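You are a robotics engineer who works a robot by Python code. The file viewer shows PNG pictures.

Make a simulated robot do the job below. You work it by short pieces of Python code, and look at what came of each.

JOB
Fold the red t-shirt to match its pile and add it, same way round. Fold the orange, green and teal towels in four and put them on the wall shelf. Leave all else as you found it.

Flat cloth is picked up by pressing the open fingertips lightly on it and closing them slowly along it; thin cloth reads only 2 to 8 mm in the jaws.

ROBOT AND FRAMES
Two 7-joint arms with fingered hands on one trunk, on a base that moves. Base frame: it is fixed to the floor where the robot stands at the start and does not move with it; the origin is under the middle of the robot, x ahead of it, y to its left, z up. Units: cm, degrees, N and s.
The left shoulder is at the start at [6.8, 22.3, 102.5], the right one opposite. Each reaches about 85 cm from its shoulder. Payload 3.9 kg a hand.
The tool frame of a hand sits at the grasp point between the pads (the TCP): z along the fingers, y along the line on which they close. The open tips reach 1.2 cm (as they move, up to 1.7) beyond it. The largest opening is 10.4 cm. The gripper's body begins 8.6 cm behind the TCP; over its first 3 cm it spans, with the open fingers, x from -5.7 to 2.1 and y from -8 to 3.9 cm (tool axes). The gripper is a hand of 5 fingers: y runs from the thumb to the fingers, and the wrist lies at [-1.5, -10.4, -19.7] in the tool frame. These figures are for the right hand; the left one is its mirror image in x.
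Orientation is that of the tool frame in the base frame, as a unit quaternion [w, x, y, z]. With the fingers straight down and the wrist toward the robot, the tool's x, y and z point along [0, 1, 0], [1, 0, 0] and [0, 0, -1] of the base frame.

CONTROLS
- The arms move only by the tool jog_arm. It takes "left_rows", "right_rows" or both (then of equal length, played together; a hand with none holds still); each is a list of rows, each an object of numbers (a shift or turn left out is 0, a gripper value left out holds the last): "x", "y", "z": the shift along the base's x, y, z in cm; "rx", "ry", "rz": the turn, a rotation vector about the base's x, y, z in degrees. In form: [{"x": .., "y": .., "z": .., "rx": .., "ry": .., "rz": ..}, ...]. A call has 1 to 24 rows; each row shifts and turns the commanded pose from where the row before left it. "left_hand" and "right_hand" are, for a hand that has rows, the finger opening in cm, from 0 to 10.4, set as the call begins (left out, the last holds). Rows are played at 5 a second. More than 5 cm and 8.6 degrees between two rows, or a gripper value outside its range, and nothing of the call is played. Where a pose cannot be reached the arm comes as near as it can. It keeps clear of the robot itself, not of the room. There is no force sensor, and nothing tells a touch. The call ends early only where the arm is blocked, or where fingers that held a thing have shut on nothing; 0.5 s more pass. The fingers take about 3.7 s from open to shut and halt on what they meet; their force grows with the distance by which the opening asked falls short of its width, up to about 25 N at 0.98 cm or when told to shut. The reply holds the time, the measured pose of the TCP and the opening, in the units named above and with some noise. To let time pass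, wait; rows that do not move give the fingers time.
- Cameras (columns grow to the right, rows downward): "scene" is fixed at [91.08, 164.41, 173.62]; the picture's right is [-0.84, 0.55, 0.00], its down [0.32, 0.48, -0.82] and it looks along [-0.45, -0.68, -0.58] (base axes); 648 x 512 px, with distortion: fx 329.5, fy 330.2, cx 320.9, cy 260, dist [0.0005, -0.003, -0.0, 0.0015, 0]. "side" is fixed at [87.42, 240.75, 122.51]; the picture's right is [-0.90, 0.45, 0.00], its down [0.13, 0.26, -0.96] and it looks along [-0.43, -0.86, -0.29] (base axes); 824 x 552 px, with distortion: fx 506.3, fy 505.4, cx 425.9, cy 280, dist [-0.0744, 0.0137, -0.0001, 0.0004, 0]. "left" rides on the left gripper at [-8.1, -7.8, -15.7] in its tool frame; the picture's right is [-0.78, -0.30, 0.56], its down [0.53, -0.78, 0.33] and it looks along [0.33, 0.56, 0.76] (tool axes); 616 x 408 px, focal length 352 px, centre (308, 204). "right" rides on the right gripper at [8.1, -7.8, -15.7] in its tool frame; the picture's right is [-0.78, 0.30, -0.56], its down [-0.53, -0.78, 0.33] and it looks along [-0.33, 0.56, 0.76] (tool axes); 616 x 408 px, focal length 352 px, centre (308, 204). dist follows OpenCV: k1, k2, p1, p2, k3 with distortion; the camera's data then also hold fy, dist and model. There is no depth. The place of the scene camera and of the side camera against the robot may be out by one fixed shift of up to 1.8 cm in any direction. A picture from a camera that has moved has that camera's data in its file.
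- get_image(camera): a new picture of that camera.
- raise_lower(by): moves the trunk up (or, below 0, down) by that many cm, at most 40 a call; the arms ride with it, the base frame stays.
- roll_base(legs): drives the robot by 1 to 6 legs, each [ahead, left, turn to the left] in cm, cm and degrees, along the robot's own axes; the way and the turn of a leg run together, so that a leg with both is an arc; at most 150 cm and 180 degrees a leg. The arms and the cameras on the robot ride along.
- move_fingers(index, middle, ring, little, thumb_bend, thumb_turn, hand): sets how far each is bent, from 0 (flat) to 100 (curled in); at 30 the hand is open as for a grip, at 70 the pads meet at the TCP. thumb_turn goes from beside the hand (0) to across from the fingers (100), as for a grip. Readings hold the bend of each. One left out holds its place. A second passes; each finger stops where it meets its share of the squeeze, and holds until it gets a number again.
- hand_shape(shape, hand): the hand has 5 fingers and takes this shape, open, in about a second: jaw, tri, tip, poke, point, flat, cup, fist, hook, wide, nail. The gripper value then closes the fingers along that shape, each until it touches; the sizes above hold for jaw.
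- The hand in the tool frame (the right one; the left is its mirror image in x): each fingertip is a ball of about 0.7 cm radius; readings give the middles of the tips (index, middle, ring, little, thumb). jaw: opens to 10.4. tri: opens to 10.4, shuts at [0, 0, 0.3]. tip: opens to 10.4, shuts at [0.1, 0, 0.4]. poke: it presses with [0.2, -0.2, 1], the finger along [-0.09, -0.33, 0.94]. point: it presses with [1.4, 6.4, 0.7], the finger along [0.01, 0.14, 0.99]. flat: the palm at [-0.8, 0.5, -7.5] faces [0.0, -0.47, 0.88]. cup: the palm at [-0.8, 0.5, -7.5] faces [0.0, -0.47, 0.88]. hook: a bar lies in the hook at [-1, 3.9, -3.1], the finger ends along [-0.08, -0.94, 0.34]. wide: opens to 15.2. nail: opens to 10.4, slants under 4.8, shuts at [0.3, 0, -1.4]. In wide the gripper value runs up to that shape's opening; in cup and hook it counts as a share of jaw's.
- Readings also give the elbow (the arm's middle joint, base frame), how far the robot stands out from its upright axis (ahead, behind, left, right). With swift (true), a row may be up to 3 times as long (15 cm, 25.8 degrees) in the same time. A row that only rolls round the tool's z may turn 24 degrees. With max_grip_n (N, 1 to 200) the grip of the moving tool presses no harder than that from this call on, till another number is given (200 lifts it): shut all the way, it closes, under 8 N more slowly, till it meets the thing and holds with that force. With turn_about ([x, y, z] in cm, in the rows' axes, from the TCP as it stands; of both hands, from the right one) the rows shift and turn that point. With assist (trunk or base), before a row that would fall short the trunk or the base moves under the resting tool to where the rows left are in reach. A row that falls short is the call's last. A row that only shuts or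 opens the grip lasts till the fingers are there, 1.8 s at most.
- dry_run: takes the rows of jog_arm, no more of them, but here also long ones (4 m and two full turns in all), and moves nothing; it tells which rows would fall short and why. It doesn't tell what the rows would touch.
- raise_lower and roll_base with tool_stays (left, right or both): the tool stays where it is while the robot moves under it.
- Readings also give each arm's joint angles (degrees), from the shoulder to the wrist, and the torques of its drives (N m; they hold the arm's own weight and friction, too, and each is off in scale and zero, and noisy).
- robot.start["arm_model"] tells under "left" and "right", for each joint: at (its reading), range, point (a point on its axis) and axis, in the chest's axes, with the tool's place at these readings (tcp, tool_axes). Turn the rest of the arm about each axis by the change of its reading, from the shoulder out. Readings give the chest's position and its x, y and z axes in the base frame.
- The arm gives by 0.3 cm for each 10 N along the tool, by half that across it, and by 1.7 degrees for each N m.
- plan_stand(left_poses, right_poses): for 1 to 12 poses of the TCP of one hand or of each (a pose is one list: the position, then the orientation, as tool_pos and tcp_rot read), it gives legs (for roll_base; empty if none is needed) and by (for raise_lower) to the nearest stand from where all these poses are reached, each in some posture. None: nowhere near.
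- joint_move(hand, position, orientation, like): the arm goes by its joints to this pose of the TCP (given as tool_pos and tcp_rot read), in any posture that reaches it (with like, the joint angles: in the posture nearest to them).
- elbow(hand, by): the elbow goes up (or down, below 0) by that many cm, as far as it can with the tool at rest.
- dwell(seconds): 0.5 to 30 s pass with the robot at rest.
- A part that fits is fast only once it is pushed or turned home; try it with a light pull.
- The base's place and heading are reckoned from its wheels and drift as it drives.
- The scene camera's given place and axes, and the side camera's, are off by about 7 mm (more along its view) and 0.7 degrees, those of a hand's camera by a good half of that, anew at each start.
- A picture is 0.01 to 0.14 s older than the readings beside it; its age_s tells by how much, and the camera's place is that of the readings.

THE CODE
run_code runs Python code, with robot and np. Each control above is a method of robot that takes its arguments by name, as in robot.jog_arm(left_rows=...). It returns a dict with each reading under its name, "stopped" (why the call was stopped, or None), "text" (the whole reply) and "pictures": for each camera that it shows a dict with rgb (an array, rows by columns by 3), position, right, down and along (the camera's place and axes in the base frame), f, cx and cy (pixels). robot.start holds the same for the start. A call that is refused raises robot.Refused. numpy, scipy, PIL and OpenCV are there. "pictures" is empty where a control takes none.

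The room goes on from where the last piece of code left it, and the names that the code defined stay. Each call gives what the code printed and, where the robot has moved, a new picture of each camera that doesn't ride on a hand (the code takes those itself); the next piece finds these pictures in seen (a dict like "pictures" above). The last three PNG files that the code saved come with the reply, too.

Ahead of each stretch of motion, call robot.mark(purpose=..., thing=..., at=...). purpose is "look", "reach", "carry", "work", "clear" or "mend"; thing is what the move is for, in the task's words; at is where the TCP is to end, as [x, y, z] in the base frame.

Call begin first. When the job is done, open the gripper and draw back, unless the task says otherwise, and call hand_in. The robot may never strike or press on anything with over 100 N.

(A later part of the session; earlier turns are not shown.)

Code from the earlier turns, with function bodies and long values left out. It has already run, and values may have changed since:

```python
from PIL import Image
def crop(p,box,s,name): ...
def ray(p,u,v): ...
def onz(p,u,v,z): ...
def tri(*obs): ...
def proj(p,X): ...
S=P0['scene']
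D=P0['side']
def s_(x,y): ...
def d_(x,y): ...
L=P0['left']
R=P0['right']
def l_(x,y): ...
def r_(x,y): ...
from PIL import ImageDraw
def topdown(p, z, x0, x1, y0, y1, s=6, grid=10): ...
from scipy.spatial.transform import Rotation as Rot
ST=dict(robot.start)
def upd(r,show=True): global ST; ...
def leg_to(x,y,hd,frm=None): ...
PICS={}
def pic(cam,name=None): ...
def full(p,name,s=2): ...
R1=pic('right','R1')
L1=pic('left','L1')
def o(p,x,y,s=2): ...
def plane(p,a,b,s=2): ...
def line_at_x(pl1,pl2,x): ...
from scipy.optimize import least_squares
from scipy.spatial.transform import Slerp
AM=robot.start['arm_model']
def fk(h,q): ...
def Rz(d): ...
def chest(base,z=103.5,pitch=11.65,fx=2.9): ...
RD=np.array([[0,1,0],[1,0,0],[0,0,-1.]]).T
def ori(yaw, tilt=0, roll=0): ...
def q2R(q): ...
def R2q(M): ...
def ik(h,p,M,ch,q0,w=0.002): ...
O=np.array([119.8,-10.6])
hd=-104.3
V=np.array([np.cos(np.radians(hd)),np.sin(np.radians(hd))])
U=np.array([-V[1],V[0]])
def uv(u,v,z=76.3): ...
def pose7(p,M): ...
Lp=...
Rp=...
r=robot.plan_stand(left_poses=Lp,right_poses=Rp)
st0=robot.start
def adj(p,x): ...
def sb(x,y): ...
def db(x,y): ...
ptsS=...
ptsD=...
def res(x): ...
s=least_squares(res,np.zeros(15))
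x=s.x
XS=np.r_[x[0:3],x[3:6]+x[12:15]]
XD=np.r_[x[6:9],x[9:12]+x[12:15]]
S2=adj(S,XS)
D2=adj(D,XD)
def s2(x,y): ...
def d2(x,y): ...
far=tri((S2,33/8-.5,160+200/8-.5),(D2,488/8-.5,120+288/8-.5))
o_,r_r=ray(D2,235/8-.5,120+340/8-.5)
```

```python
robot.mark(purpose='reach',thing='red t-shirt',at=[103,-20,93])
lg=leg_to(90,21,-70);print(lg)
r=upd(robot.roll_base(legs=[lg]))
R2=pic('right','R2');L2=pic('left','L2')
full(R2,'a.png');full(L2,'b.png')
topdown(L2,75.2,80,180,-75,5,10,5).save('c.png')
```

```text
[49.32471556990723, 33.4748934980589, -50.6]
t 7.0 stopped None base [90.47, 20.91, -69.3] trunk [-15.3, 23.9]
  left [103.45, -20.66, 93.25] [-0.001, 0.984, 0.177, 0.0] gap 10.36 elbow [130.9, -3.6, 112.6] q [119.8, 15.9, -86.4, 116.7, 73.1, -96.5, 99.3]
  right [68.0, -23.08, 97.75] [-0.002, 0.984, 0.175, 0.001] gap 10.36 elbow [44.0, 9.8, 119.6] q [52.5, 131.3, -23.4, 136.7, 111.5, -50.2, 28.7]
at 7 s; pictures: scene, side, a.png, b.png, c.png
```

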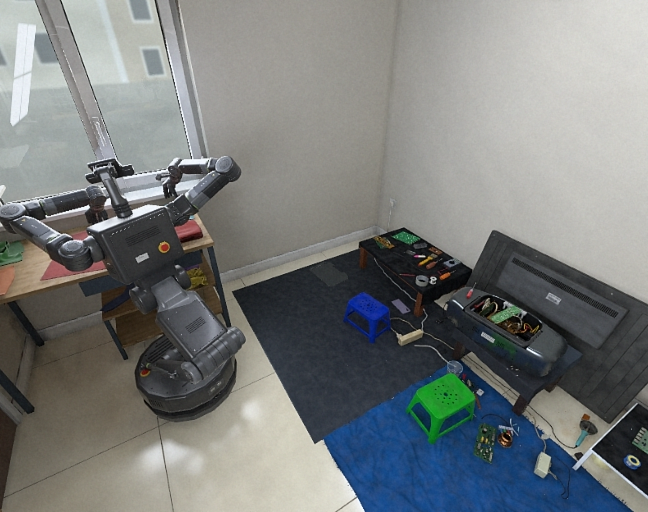

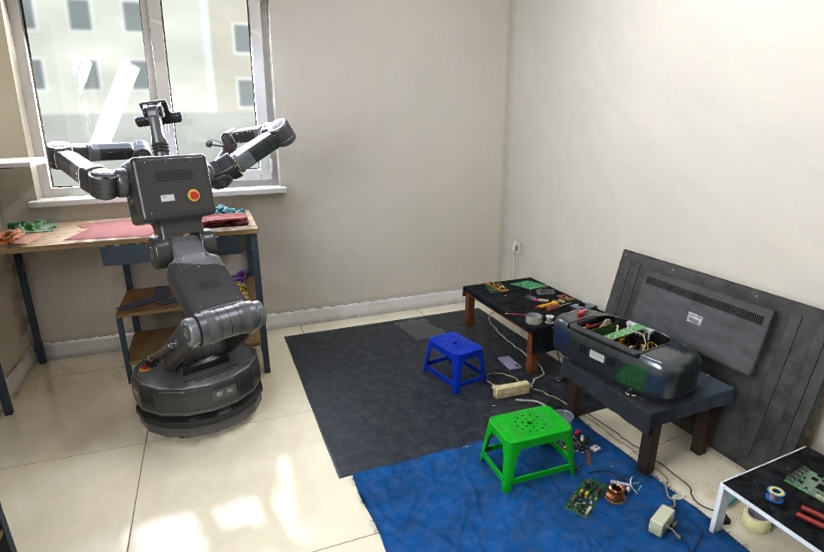

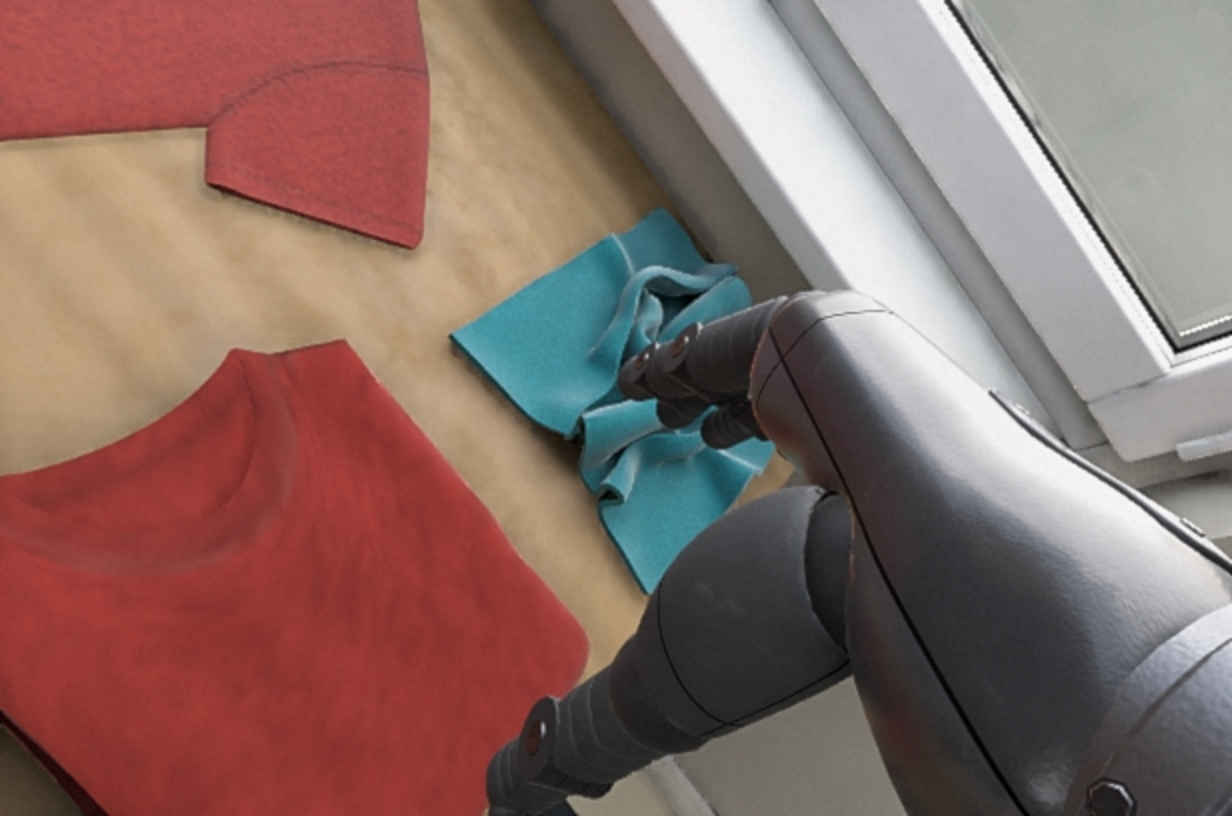

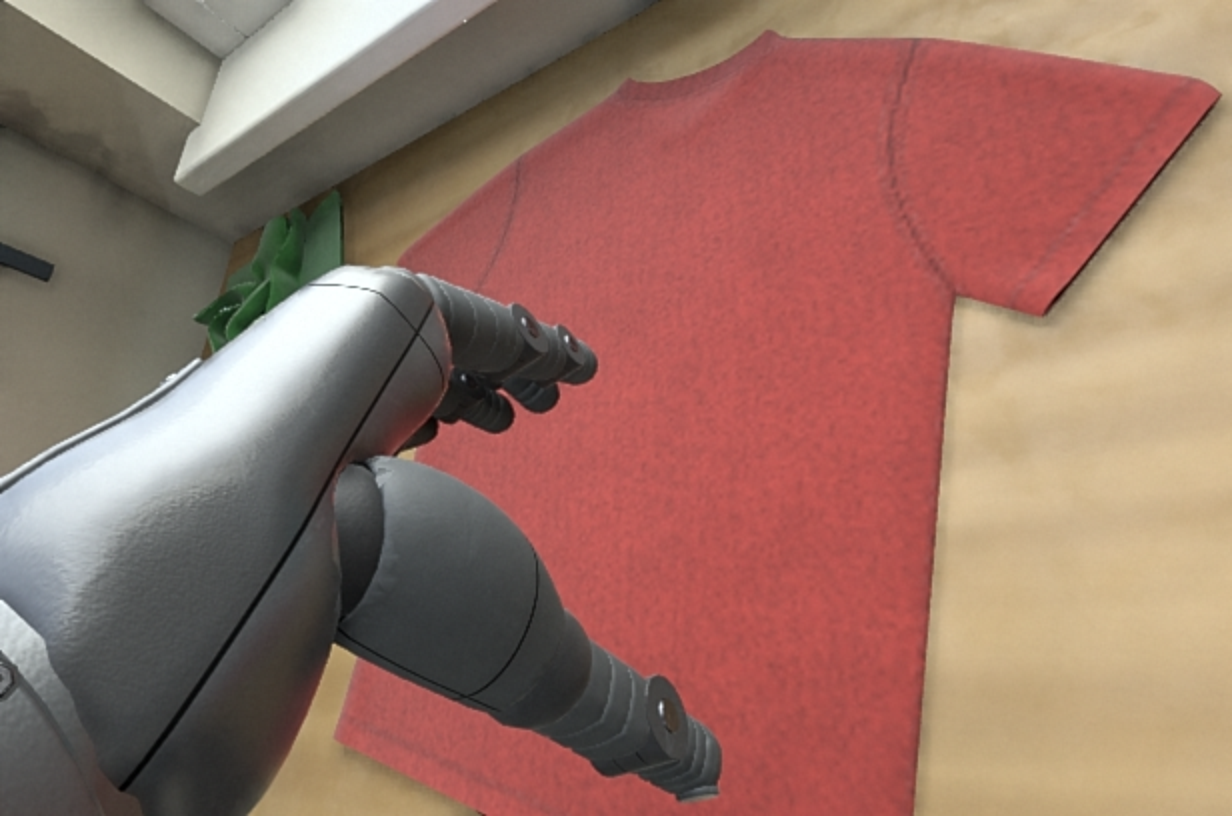

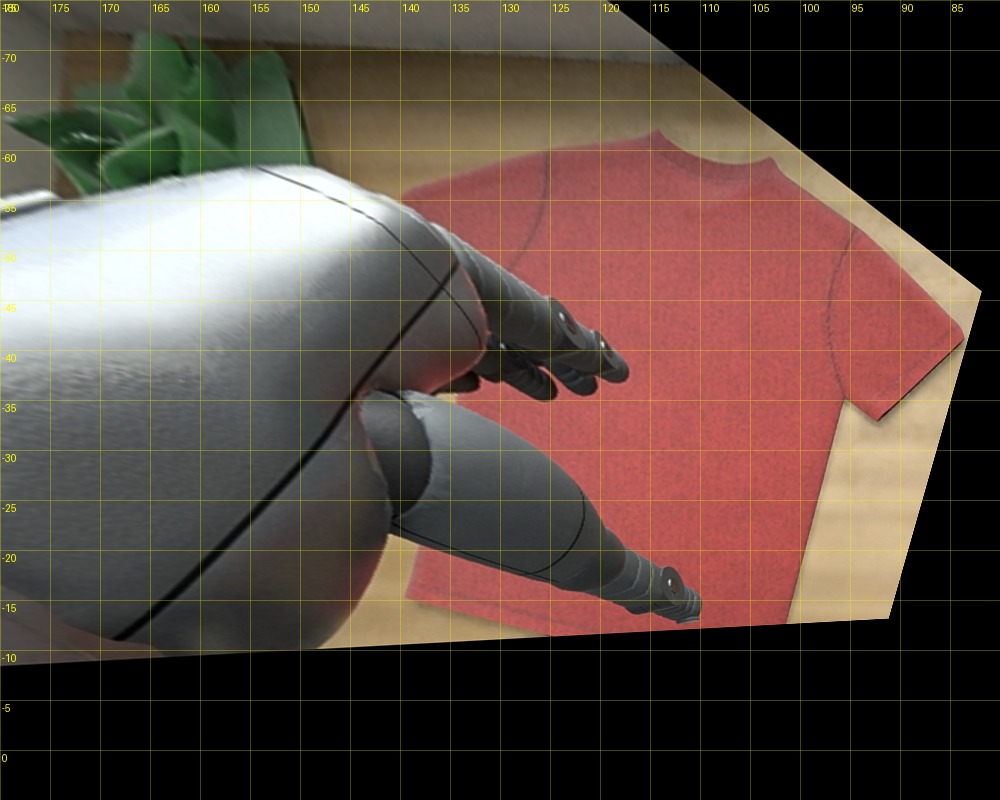

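```python
print('sleeve tip',tri(o(R2,417,248),o(L2,1221,94)))
print('sleeve bottom',tri(o(R2,206,181),o(L2,1044,315)))
print('armpit',tri(o(R2,207,127),o(L2,956,294)))
print('seam top',tri(o(R2,428,72),o(L2,918,39)))
for z in (75.2,75.7,76.2):
  print(z)
  for n,a in [('hemL',(334,739)),('neckL',(630,79)),('neckR',(771,30)),('slTip',(1221,94)),('slBot',(1044,315)),('armpit',(956,294)),('side',(913,815)),('hem',(480,813)),('seamL',(522,156)),('seamR',(918,39))]:
    print('  ',n,onz(*o(L2,*a),z).round(1))
  for n,a in [('slTip',(417,248)),('slBot',(206,181)),('armpit',(207,127)),('side',(0,141))]:
    print('   R',n,onz(*o(R2,*a),z).round(1))
crop(R2,(90,50,230,140),8,'a.png');crop(L2,(460,20,616,180),7,'b.png')
```

```text
sleeve tip (array([ 83.6, -40.6,  75.4]), [0.27, 0.27])
sleeve bottom (array([ 92.2, -32.3,  75.7]), [0.26, 0.26])
armpit (array([ 95.5, -35. ,  75.1]), [0.29, 0.29])
seam top (array([ 94.3, -51.4,  75.5]), [0.35, 0.35])
75.2
   hemL [139.4 -15.2  75.2]
   neckL [114.1 -61.9  75.2]
   neckR [102.7 -59.1  75.2]
   slTip [ 83.5 -41.1  75.2]
   slBot [ 92.2 -32.9  75.2]
   armpit [ 95.5 -35.2  75.2]
   side [101.4 -12.6  75.2]
   hem [125.2 -11.5  75.2]
   seamL [125.  -60.   75.2]
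   seamR [ 94.3 -52.3  75.2]
   R slTip [ 83.7 -40.5  75.2]
   R slBot [ 92.5 -32.3  75.2]
   R armpit [ 95.3 -34.6  75.2]
   R side [ 97.8 -25.4  75.2]
75.7
   hemL [138.7 -15.2  75.7]
   neckL [113.8 -61.2  75.7]
   neckR [102.5 -58.4  75.7]
   slTip [ 83.7 -40.8  75.7]
   slBot [ 92.2 -32.6  75.7]
   armpit [ 95.5 -35.   75.7]
   side [101.3 -12.7  75.7]
   hem [124.7 -11.5  75.7]
   seamL [124.5 -59.3  75.7]
   seamR [ 94.3 -51.7  75.7]
   R slTip [ 83.5 -40.1  75.7]
   R slBot [ 92.2 -32.1  75.7]
   R armpit [ 95.  -34.3  75.7]
   R side [ 97.4 -25.3  75.7]
76.2
   hemL [138.1 -15.2  76.2]
   neckL [113.4 -60.5  76.2]
   neckR [102.4 -57.8  76.2]
   slTip [ 83.8 -40.4  76.2]
   slBot [ 92.2 -32.4  76.2]
   armpit [ 95.4 -34.7  76.2]
   side [101.2 -12.7  76.2]
   hem [124.3 -11.6  76.2]
   seamL [124.1 -58.7  76.2]
   seamR [ 94.3 -51.2  76.2]
   R slTip [ 83.4 -39.8  76.2]
   R slBot [ 91.9 -31.8  76.2]
   R armpit [ 94.8 -34.   76.2]
   R side [ 97.1 -25.1  76.2]
at 7 s; pictures: a.png, b.png
```

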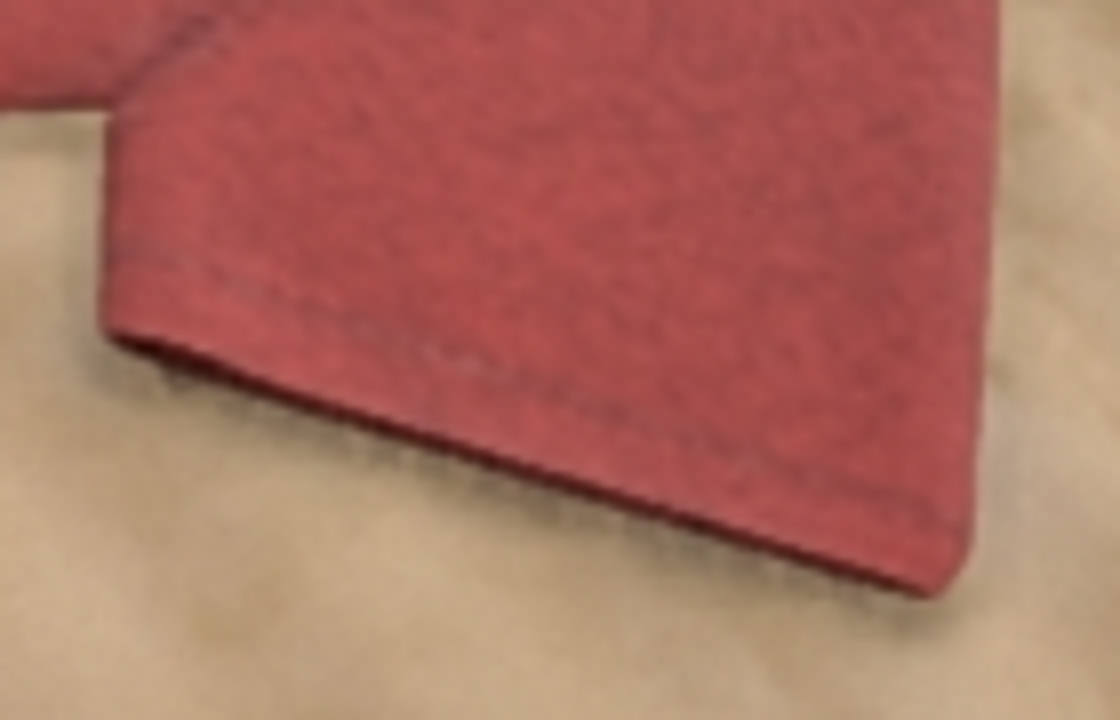

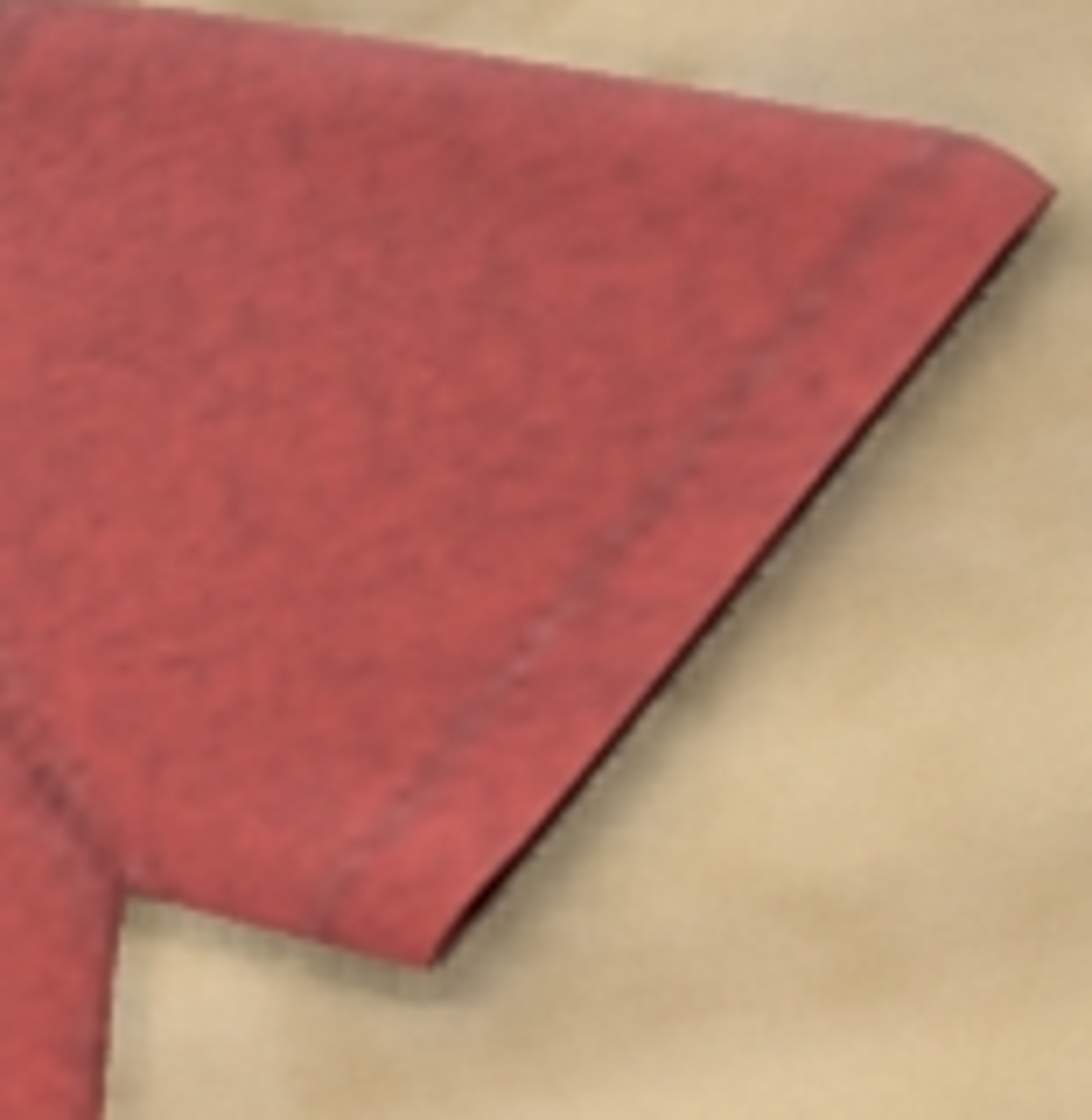

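```python
from scipy.interpolate import PchipInterpolator
CP={}
def sync(hs=('left','right')):
    for h in hs: CP[h]=(np.array(ST[h+'_tool_pos'],float),q2R(ST[h+'_tcp_rot']))
sync()
def wp_path(start,wps,ts=None):
    W=[start]+list(wps)
    P=np.array([w[0] for w in W],float);Rs=Rot.from_matrix([w[1] for w in W])
    if ts is None:
        d=[max(np.linalg.norm(P[i+1]-P[i])/4.5,np.degrees((Rs[i+1]*Rs[i].inv()).magnitude())/8,1e-3) for i in range(len(W)-1)]
        ts=np.r_[0,np.cumsum(d)]/np.sum(d)
    else: ts=np.r_[0,ts]
    fp=PchipInterpolator(ts,P);fr=Slerp(ts,Rs)
    return lambda s:(fp(min(max(s,0),1)),fr(min(max(s,0),1)).as_matrix())
def ease(n,k=2):
    w=np.array([min(1,(i+.7)/(k+.7),(n-i-.3)/(k+.7)) for i in range(n)]);return np.cumsum(w)/w.sum()
def mkrows(start,poses):
    rows=[];p0,R0=start
    for p,M in poses:
        d=p-p0;rv=np.degrees(Rot.from_matrix(M@R0.T).as_rotvec())
        rows.append(dict(x=float(d[0]),y=float(d[1]),z=float(d[2]),rx=float(rv[0]),ry=float(rv[1]),rz=float(rv[2])));p0,R0=p,M
    return rows
def sample(fs,vmax=4.5,wmax=8.3,n=None):
    for m in range(n or 1,200):
        ss=ease(m);out={h:[f(s) for s in ss] for h,f in fs.items()};ok=True
        for h in fs:
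            for r in mkrows(CP[h],out[h]):
                if np.linalg.norm([r['x'],r['y'],r['z']])>vmax or np.linalg.norm([r['rx'],r['ry'],r['rz']])>wmax: ok=False;break
        if ok: return out
def play(poses,grip={},show=True,**kw):
    n=len(next(iter(poses.values())));k=int(np.ceil(n/24));m=int(np.ceil(n/k))
    for i in range(0,n,m):
        a={h+'_rows':mkrows(CP[h],poses[h][i:i+m]) for h in poses}
        if i==0: a.update({h+'_hand':float(g) for h,g in grip.items()})
        r=robot.jog_arm(**a,**kw);upd(r,show and i+m>=n)
        for h in poses: CP[h]=poses[h][min(i+m,n)-1]
        if r['stopped']:
            print('STOPPED',r['text']);sync(tuple(poses));return r
    return r
def dry(poses):
    n=len(next(iter(poses.values())));idx=np.unique(np.linspace(0,n-1,min(n,24)).round().astype(int))
    r=robot.dry_run(**{h+'_rows':mkrows(CP[h],[poses[h][i] for i in idx]) for h in poses});print(n,'rows:',r['text']);return r
def plan(left=None,right=None,ts=None,**kw):
    return sample({h:wp_path(CP[h],w,ts) for h,w in (('left',left),('right',right)) if w is not None},**kw)
def chest_now(): return np.array(ST['chest position']),np.array(ST['chest axes']).T
def sim(poses,ch=None,q0=None,every=3):
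    ch=ch or chest_now();out={}
    for h in poses:
        q=np.array((q0 or {}).get(h,ST[h+'_joint angles']),float);n=len(poses[h])
        for i,(p,M) in enumerate(poses[h]):
            q,e,pts=ik(h,p,M,ch,q,0.01)
            if i%every==0 or i==n-1 or e>.3: print(h[0],i,np.round(p),'q',q.round(0),'err',round(e,1),'elb',pts[3].round(0),'wr',pts[5].round(0))
        out[h]=q
    return out
def tips(h): return np.array(ST[h+'_fingertips'])@q2R(ST[h+'_tcp_rot']).T+np.array(ST[h+'_tool_pos'])
O=np.array([120.8,-10.6]);hd=-104.5
V=np.array([np.cos(np.radians(hd)),np.sin(np.radians(hd))]);U=np.array([-V[1],V[0]]);hU=hd+90
def touv(p): d=np.array(p)[:2]-O;return np.round([d@U,d@V],1)
pa=plan(left=[(uv(-16.6,2.4,80),ori(hU-180))],right=[(uv(-24.8,37,88),ori(hU-15)),(uv(-24.8,37,80),ori(hU))])
dry(pa);q1=sim(pa)
```

```text
18 rows: every row is in reach
left fingertips at the last pose, as now bent (base frame): [[98.7, -6.7, 79.8], [98.1, -8.3, 79.7], [97.6, -9.9, 80.1], [97.5, -11.4, 82.0], [109.8, -10.2, 79.9]]
right fingertips at the last pose, as now bent (base frame): [[93.3, -40.9, 79.8], [93.0, -42.6, 79.7], [92.6, -44.3, 80.1], [92.0, -45.7, 82.0], [81.9, -38.6, 79.9]]
l 0 [103. -20.  93.] q [120.  17. -86. 117.  73. -95.  98.] err 0.0 elb [131.  -4. 112.] wr [102. -10. 113.]
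l 3 [104. -18.  91.] q [115.  25. -86. 125.  70. -84.  80.] err 0.0 elb [135.  -1. 110.] wr [106.  -8. 111.]
l 6 [104. -16.  88.] q [110.  33. -86. 129.  71. -69.  55.] err 0.0 elb [139.   1. 107.] wr [110.  -8. 108.]
l 9 [104. -14.  86.] q [105.  38. -86. 129.  81. -58.  24.] err 0.0 elb [141.   4. 104.] wr [113.  -8. 106.]
l 12 [104. -12.  83.] q [ 99.  39. -85. 125.  96. -57. -10.] err 0.0 elb [141.   4. 101.] wr [114. -10. 103.]
l 15 [104.  -9.  81.] q [ 94.  37. -84. 121. 107. -64. -39.] err 0.0 elb [140.   3.  99.] wr [114. -12. 100.]
l 17 [104.  -9.  80.] q [ 92.  36. -84. 119. 109. -67. -47.] err 0.0 elb [140.   3.  98.] wr [114. -13. 100.]
r 0 [ 69. -24.  98.] q [ 50. 130. -21. 136. 111. -50.  29.] err 0.0 elb [ 44.   9. 120.] wr [ 64. -15. 118.]
r 3 [ 76. -30.  97.] q [ 20. 128.   1. 127. 110. -43.  29.] err 0.0 elb [ 47.  -1. 123.] wr [ 69. -21. 117.]
r 6 [ 82. -35.  95.] q [ -4. 132.  17. 115. 114. -36.  20.] err 0.0 elb [ 52.  -9. 123.] wr [ 74. -28. 115.]
r 9 [ 86. -39.  92.] q [-21. 133.  28. 105. 119. -34.   5.] err 0.0 elb [ 55. -14. 121.] wr [ 77. -33. 112.]
r 12 [ 88. -40.  88.] q [-33. 132.  36.  99. 124. -34. -11.] err 0.0 elb [ 56. -18. 117.] wr [ 78. -36. 108.]
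r 15 [ 88. -40.  82.] q [-47. 129.  44.  95. 128. -35. -32.] err 0.0 elb [ 56. -20. 112.] wr [ 77. -38. 102.]
r 17 [ 88. -40.  80.] q [-52. 129.  47.  93. 130. -35. -38.] err 0.0 elb [ 56. -20. 111.] wr [ 77. -39. 100.]
at 7 s; pictures: scene, side
```

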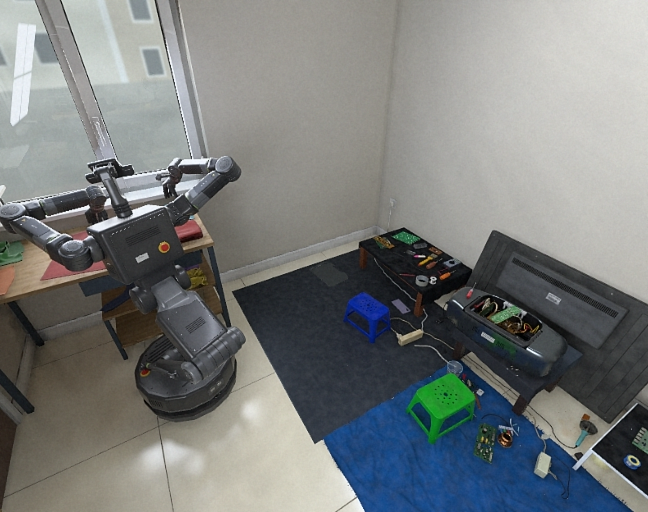

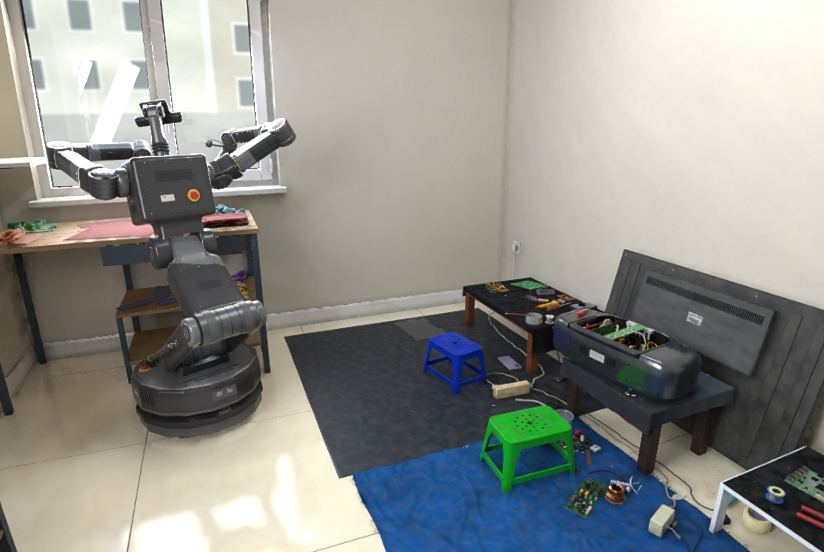

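```python
robot.mark(purpose='reach',thing='red t-shirt',at=[float(x) for x in uv(-16.6,2.4,76.7)])
r=play(pa,grip={'left':3.2,'right':4.0})
for h in ('left','right'): print(h,ST[h+'_fingertips'],ST[h+'_bend'],ST[h+'_joint torques'],CP[h][0].round(2))
R3=pic('right','R3');L3=pic('left','L3')
full(R3,'a.png');full(L3,'b.png')
def both(z,x0,x1,y0,y1,s,name,ps,grid=5):
    ims=[topdown(p,z,x0,x1,y0,y1,s,grid) for p in ps]
    im=Image.new('RGB',(ims[0].width*len(ims),ims[0].height))
    for i,a in enumerate(ims): im.paste(a,(i*a.width,0))
    im.save(name)
both(75.4,75,135,-65,0,12,'c.png',[L3,R3])
```

```text
t 11.7 stopped None base [90.48, 20.91, -69.4] trunk [-15.3, 23.9]
  left [104.1, -8.67, 80.12] [0.0, -0.612, 0.791, 0.002] gap 3.22 elbow [139.8, 3.01, 98.8] q [93.4, 36.2, -85.9, 119.7, 110.1, -65.6, -47.0]
  right [87.56, -40.09, 80.11] [-0.002, 0.791, 0.612, 0.002] gap 3.98 elbow [55.49, -20.3, 110.6] q [-53.1, 128.0, 48.4, 93.5, 128.0, -36.0, -36.7]
left [[-0.56, 2.33, 0.46], [1.06, 2.26, 0.36], [2.7, 2.28, 0.0], [4.24, 2.59, -1.27], [0.02, -2.36, 0.32]] [58.0, 58.0, 58.0, 58.0, 58.0, 100.0] [13.35, -1.2, 5.25, 0.16, 0.89, 0.43, 0.39] [104.13  -8.77  80.  ]
right [[0.62, 2.7, 0.37], [-1.08, 2.63, 0.4], [-2.73, 2.8, 0.0], [-4.21, 2.91, -1.19], [0.02, -2.8, 0.29]] [55.0, 55.0, 55.0, 55.0, 55.0, 100.0] [13.44, 4.1, 7.4, -1.64, 0.4, 0.57, 0.01] [ 87.53 -40.21  80.  ]
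at 12 s; pictures: scene, side, a.png, b.png, c.png
```

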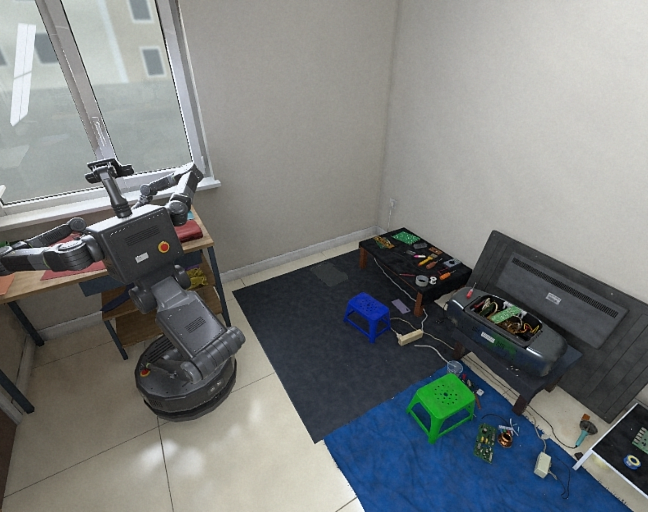

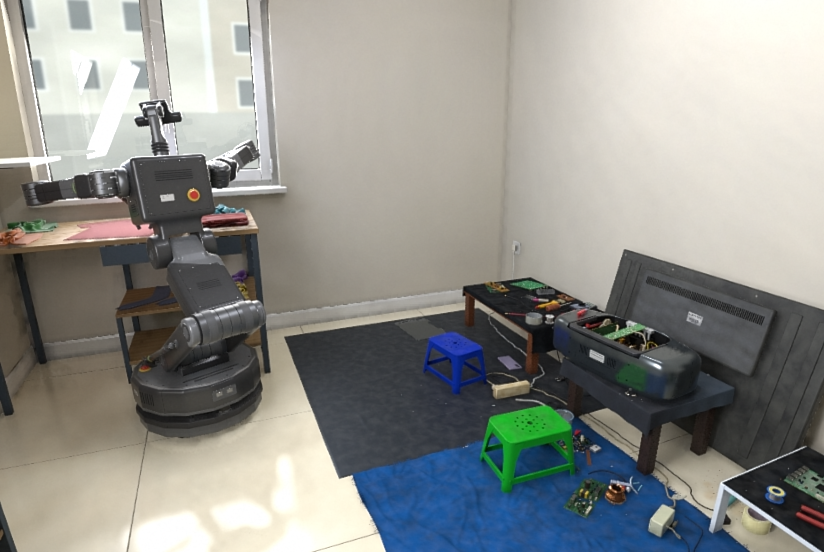

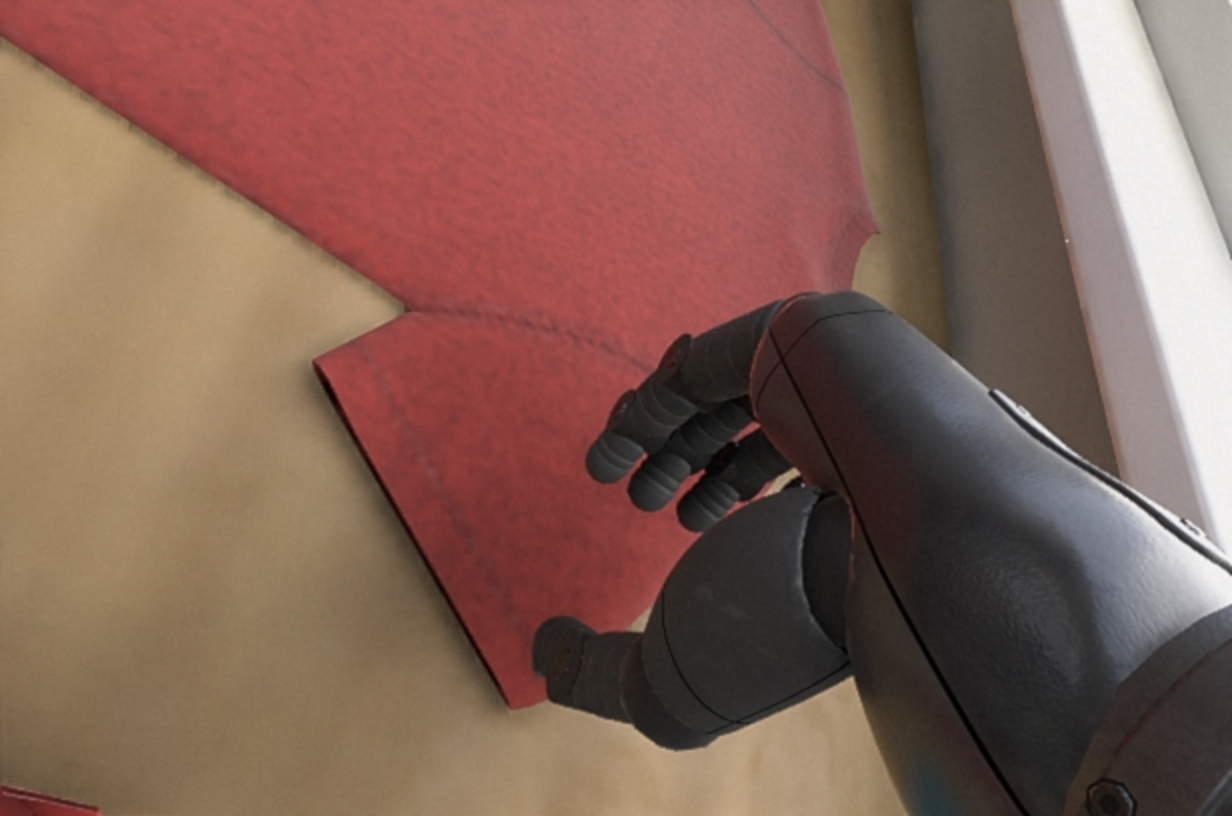

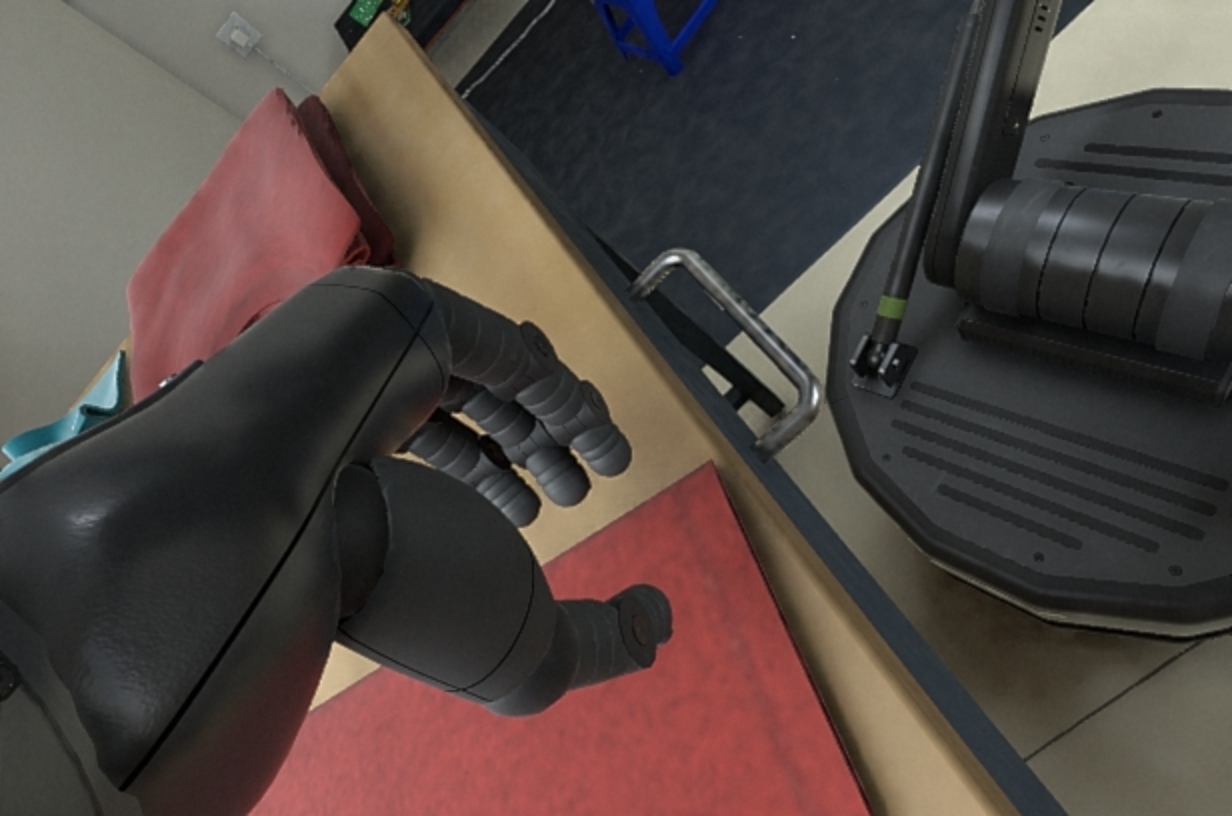

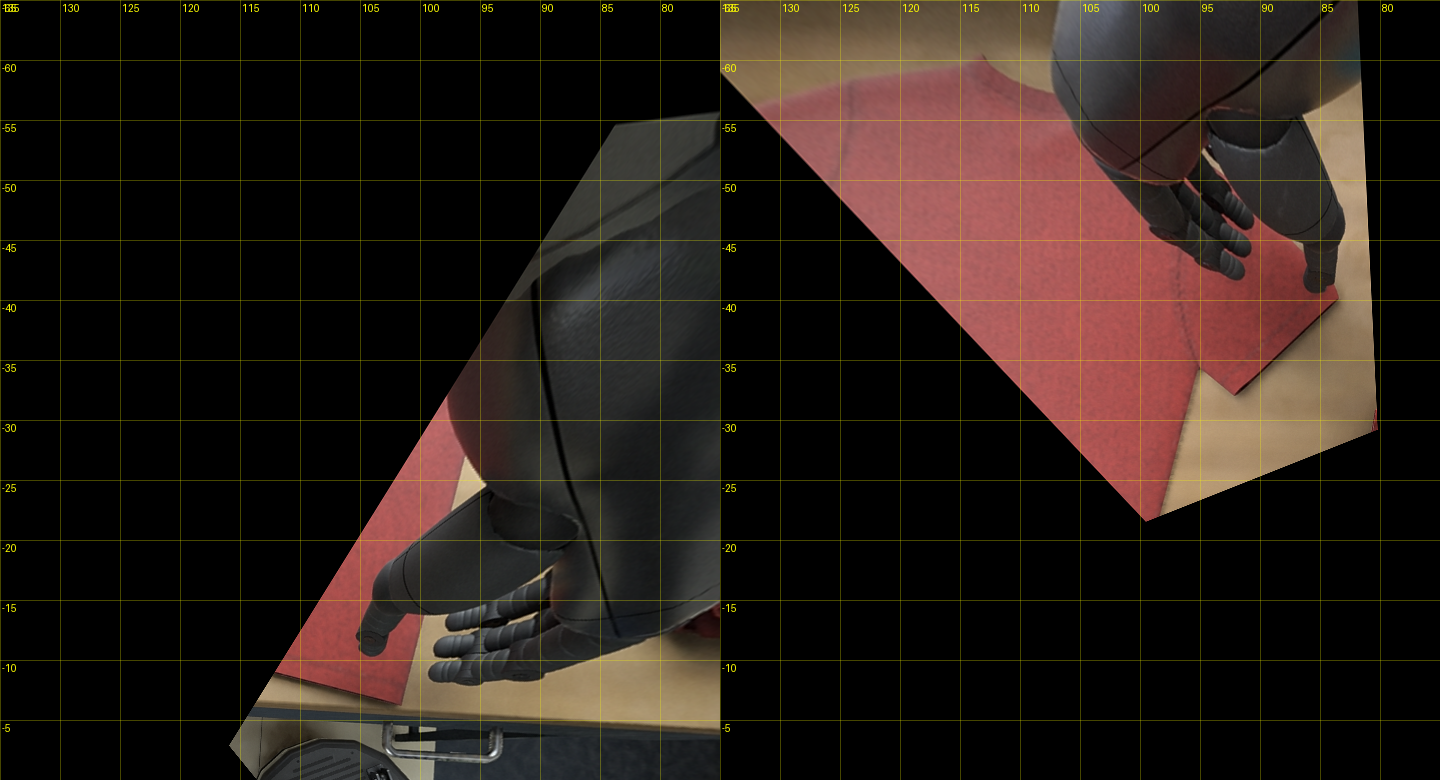

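```python
def overlay(p,pts,name,box=(0,0,616,408),s=2,rad=None):
    im=Image.fromarray(p['rgb']).crop(box);im=im.resize((int(im.width*s),int(im.height*s)),Image.BICUBIC);dr=ImageDraw.Draw(im)
    pts=np.atleast_2d(pts)
    for X,(u,v) in zip(pts,proj(p,pts)):
        r=4 if rad is None else rad*p['f']/((X-p['position'])@p['along'])*s
        u=(u+.5-box[0])*s;v=(v+.5-box[1])*s;dr.ellipse([u-r,v-r,u+r,v+r],outline=(0,255,0))
    if name: im.save(name)
    return im
overlay(L3,tips('left'),'a.png',(220,180,380,360),6,0.7)
overlay(R3,tips('right'),'b.png',(236,180,396,360),6,0.7)
TIP3={h:tips(h) for h in ('left','right')}
print(tri(o(R3,313,360),o(R2,206,181)),tri(o(R3,511,709),o(R2,417,248)),tri(o(R3,409,310),o(R2,207,127)))
print(tri(o(R3,313,360),o(L2,1044,315)),tri(o(R3,879,233),o(L2,630,79)))
```

```text
(array([ 92. , -32. ,  75.8]), [0.08, 0.08]) (array([ 83.4, -39.8,  76.2]), [0.01, 0.01]) (array([ 95. , -34.3,  75.6]), [0.08, 0.08])
(array([ 92.1, -32.2,  76.1]), [0.3, 0.3]) (array([114. , -61.5,  75. ]), [0.37, 0.37])
at 12 s; pictures: a.png, b.png
```

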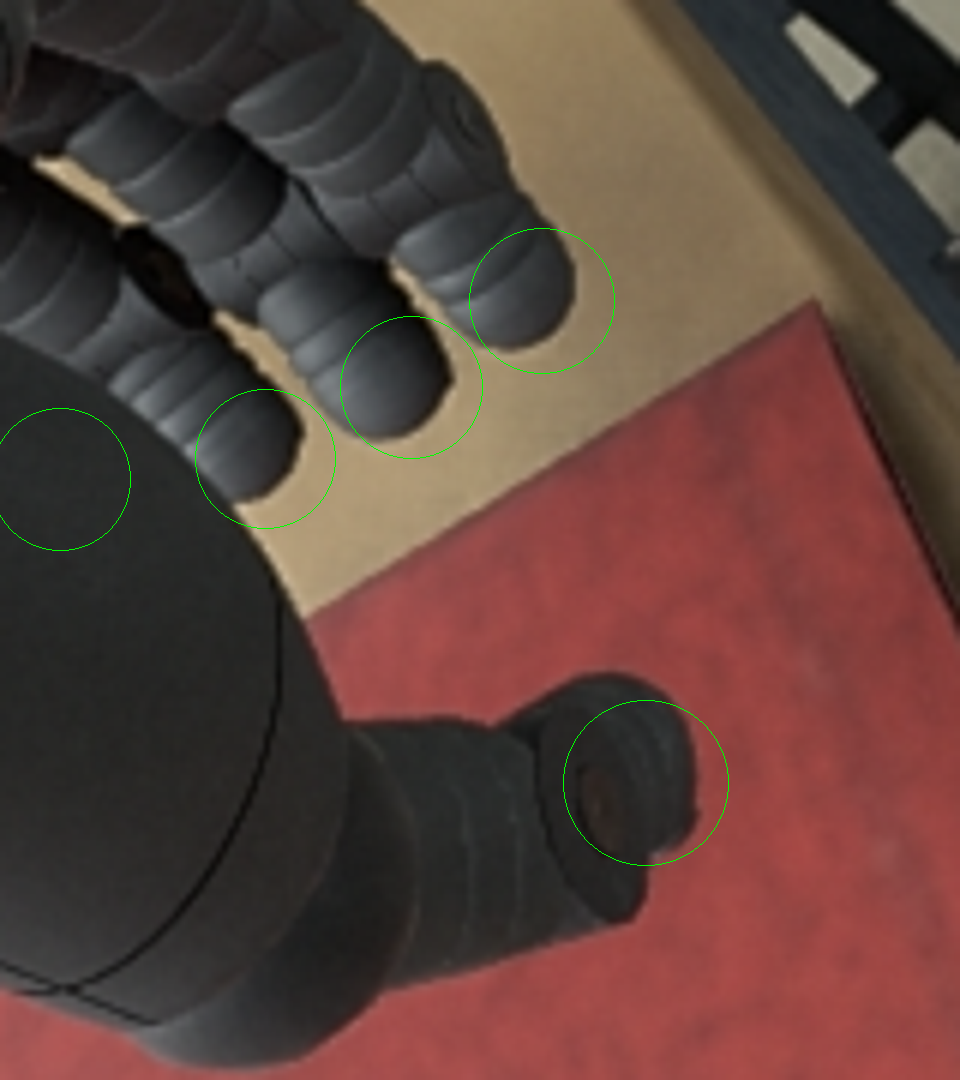

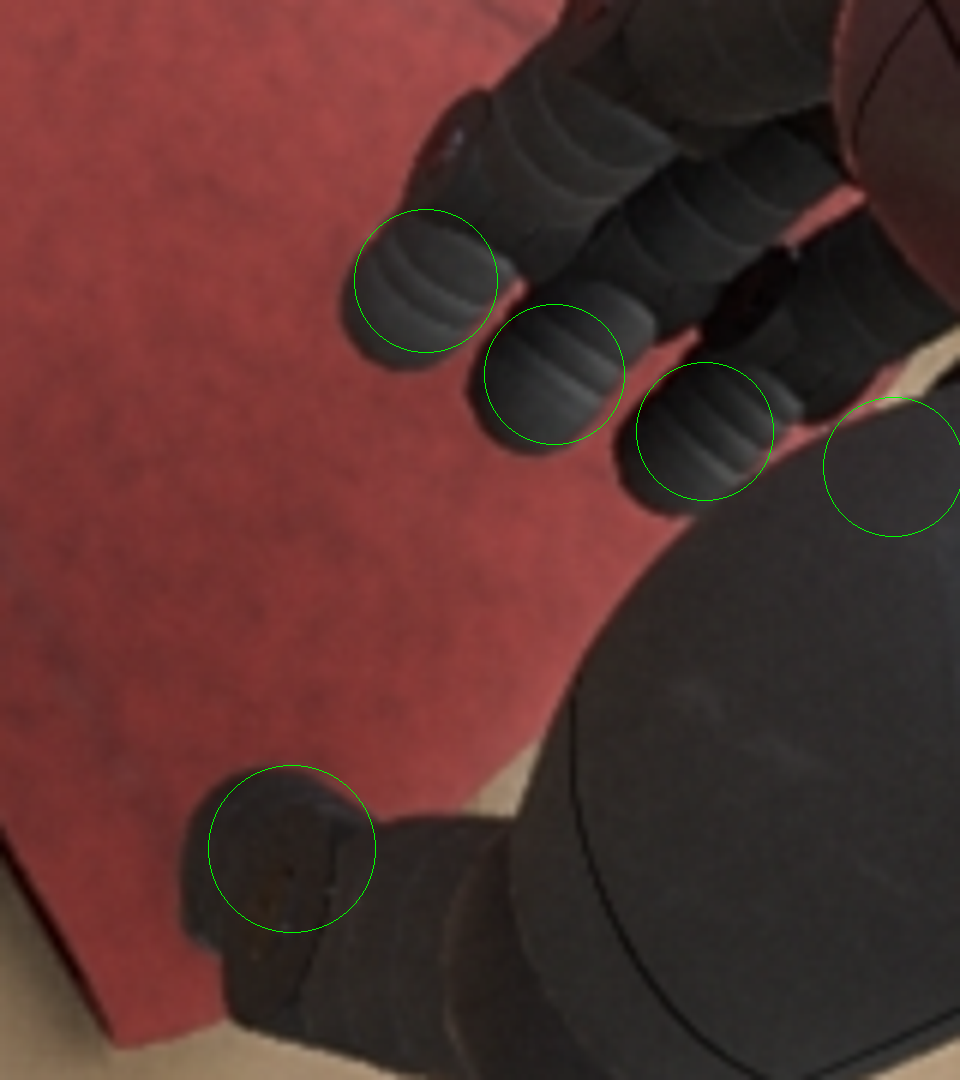

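```python
def madj(p,x,b=None):
    q=dict(p);A=np.stack([p['right'],p['down'],p['along']],1).astype(float)
    A2=A@Rot.from_rotvec(np.radians(x[:3])).as_matrix();pos=np.array(p['position'],float)+A@x[3:6]
    if b is not None:
        c=np.array([80,-20,0]);A2=Rz(b[2])@A2;pos=Rz(b[2])@(pos-c)+c+np.array([b[0],b[1],0])
    q['right'],q['down'],q['along']=A2.T;q['position']=pos;return q
views={'L0':(L,'left',0),'R0':(R,'right',0),'L1':(L1,'left',1),'R1':(R1,'right',1),'L2':(L2,'left',2),'R2':(R2,'right',2),'L3':(L3,'left',2),'R3':(R3,'right',2)}
obs={'slTip':{'R0':(668,135),'R1':(730,297),'R2':(417,249),'L2':(1221,94),'R3':(511,709)},
'slBot':{'R0':(631,29),'R1':(657,184),'R2':(206,181),'L2':(1044,315),'R3':(313,360)},
'armpit':{'R0':(655,31),'R1':(677,169),'R2':(207,127),'L2':(956,294),'R3':(409,310)},
'neckL':{'R0':(849,109),'R1':(843,141),'L2':(630,79),'R3':(879,233)},
'neckR':{'R0':(823,144),'R1':(838,208),'L2':(771,30)},
'hemR':{'L1':(727,69),'L3':(712,460)},
'seam':{'R2':(428,72),'L2':(918,39),'R0':(772,149),'R1':(803,246)},
'corner':{'L0':(737,399),'R1':(137,550),'L3':(383,11)}}
names=list(obs);X0=np.array([[83.5,-40.3],[92.1,-32.3],[95.2,-34.6],[113.7,-61],[102.4,-58.3],[102.5,-6.2],[94.3,-51.5],[55.5,-3]])
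tipobs={'L3':(TIP3['left'][[0,1,2]],np.array([[507,279],[381,367],[235,434]])/6+[219.5,179.5]),'R3':(TIP3['right'][[0,1,2]],np.array([[410,297],[538,386],[685,446]])/6+[235.5,179.5])}
def resb(x,show=False):
    m={'left':x[:6],'right':x[6:12]};b={0:x[12:15],1:x[15:18],2:None};zc=x[18];n=len(names);XY=x[19:19+2*n].reshape(n,2);dz=x[19+2*n:]
    cams={k:madj(p,m[h],b[i]) for k,(p,h,i) in views.items()};out=[]
    for j,nm in enumerate(names):
        X=np.r_[XY[j],zc+dz[j]-(0.4 if nm=='corner' else 0)]
        for k,px in obs[nm].items():
            e=proj(cams[k],X)[0]-(np.array(px)/2-.5);out+=list(e/1.0)
            if show: print(nm,k,e.round(1))
    for k,(X,px) in tipobs.items(): out+=list((proj(cams[k],X)-px).ravel()/1.3)
    return np.r_[out,x[0:3]/.3,x[3:6]/.25,x[6:9]/.3,x[9:12]/.25,x[12:18]/np.array([.8,.8,.6,.5,.5,.4]),dz/.15]
s=least_squares(resb,np.r_[np.zeros(18),75.4,X0.ravel(),np.zeros(len(names))]);x=s.x
cov=np.linalg.inv(s.jac.T@s.jac)
print(x[:6].round(2),x[6:12].round(2),x[12:18].round(2),'z',x[18].round(2),np.sqrt(cov[18,18]).round(2),'cost',s.cost);resb(x,True)
print(dict(zip(names,x[19:35].reshape(-1,2).round(1).tolist())),x[35:].round(2))
MOUNT={'left':x[:6].copy(),'right':x[6:12].copy()}
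```

```text
[-0.23  0.2   0.13  0.25  0.15 -0.05] [ 0.19  0.22 -0.26  0.09 -0.06 -0.06] [ 0.35  0.17  0.16  0.23  0.18 -0.04] z 75.89 0.16 cost 9.564569748005063
slTip R0 [ 1.1 -0.2]
slTip R1 [-0.2  0.2]
slTip R2 [-1.1  0.1]
slTip L2 [-0.1 -0.1]
slTip R3 [0.1 0.4]
slBot R0 [-0.4 -0.8]
slBot R1 [-0.1 -0. ]
slBot R2 [0.1 0.8]
slBot L2 [-0.7 -0. ]
slBot R3 [0.1 0.4]
armpit R0 [ 0.5 -0. ]
armpit R1 [-0.5  0.1]
armpit R2 [-0.5  0. ]
armpit L2 [1.1 0. ]
armpit R3 [ 0.7 -0.6]
neckL R0 [0.2 0.3]
neckL R1 [0.1 0.9]
neckL L2 [ 0.1 -0.1]
neckL R3 [-0.2 -0.7]
neckR R0 [0.1 0.5]
neckR R1 [ 0.1 -0.6]
neckR L2 [0.2 0.1]
hemR L1 [0.4 0.5]
hemR L3 [0.1 0.2]
seam R2 [0.1 0.5]
seam L2 [-0.2 -0.2]
seam R0 [-0.2 -0.5]
seam R1 [ 0.5 -0.4]
corner L0 [0.  0.5]
corner R1 [ 0.2 -0.3]
corner L3 [-0.3 -0.2]
{'slTip': [83.5, -40.1], 'slBot': [92.0, -32.1], 'armpit': [95.1, -34.4], 'neckL': [113.0, -60.0], 'neckR': [102.1, -57.3], 'hemR': [102.4, -6.0], 'seam': [94.0, -50.9], 'corner': [55.8, -3.0]} [-0.02  0.08 -0.09  0.02  0.01  0.11 -0.06 -0.04]
at 12 s; pictures: none, as the robot has not moved
```

```python
def pic(cam,name=None):
    r=robot.get_image(camera=cam); p=r['pictures'][cam]
    p=madj(p,MOUNT[cam]) if cam in MOUNT else adj(p,XS if cam=='scene' else XD)
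    if name: PICS[name]=p
    return p
L2c=madj(L2,MOUNT['left']);R2c=madj(R2,MOUNT['right'])
hemL=onz(*o(L2c,334,739),75.9);print(hemL)
hemR=np.array([102.4,-6.0]);O=(hemL[:2]+hemR)/2;nk=np.array([107.55,-58.65]);V=(nk-O)/np.linalg.norm(nk-O);U=np.array([-V[1],V[0]]);hd=np.degrees(np.arctan2(V[1],V[0]));hU=hd+90
print(O,hd,[(n,touv(p)) for n,p in zip(names,x[19:35].reshape(-1,2))],touv(hemL))
def fing(hs=('left','right')):
    for h in hs: print(h,'cmd',CP[h][0].round(2),'meas',ST[h+'_tool_pos'],'gap',ST[h+'_finger_gap'],ST[h+'_fingertips'],ST[h+'_bend'],ST[h+'_joint torques'])
pa=plan(left=[(uv(-16.3,2.2,76.6),ori(hU-180))],right=[(uv(-24.2,36.6,76.7),ori(hU))],vmax=1.0)
r=play(pa);fing()
R4=pic('right','R4');L4=pic('left','L4')
full(R4,'a.png');full(L4,'b.png')
```

```text
[137.85003028 -14.93137164  75.9       ]
[120.12501514 -10.46568582] -104.6266565291459 [('slTip', array([-27.9,  38. ])), ('slBot', array([-21.7,  28. ])), ('armpit', array([-18.2,  29.5])), ('neckL', array([ 5.6, 49.7])), ('neckR', array([-5.6, 49.9])), ('hemR', array([-18.2,   0.2])), ('seam', array([-15.1,  45.8])), ('corner', array([-64.1,   9. ]))] [18.3 -0.2]
t 13.4 stopped None base [90.48, 20.91, -69.4] trunk [-15.3, 23.9]
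  left [103.81, -8.43, 77.23] [0.001, -0.612, 0.791, -0.003] gap 3.38 elbow [139.6, 3.0, 97.2] q [90.1, 35.7, -88.1, 119.4, 105.7, -63.6, -47.5]
  right [87.56, -39.67, 77.2] [0.0, 0.792, 0.611, 0.001] gap 4.0 elbow [55.7, -20.8, 109.3] q [-56.7, 128.3, 47.8, 93.7, 126.9, -32.1, -37.6]
left cmd [103.8   -8.48  76.6 ] meas [103.81, -8.43, 77.23] gap 3.38 [[-0.56, 2.33, 0.46], [1.06, 2.26, 0.36], [2.7, 2.28, 0.0], [4.24, 2.59, -1.27], [0.01, -2.56, 0.26]] [58.0, 58.0, 58.0, 58.0, 56.0, 100.0] [10.53, -1.73, 1.68, -0.25, -0.32, 0.08, 0.25]
right cmd [ 87.47 -39.77  76.7 ] meas [87.56, -39.67, 77.2] gap 4.0 [[0.62, 2.7, 0.37], [-1.08, 2.63, 0.4], [-2.73, 2.8, 0.0], [-4.21, 2.91, -1.19], [-0.05, -2.75, 0.37]] [55.0, 55.0, 55.0, 55.0, 55.0, 100.0] [10.07, 3.26, 4.06, -0.36, 0.05, 0.17, -0.02]
at 13 s; pictures: scene, side, a.png, b.png
```

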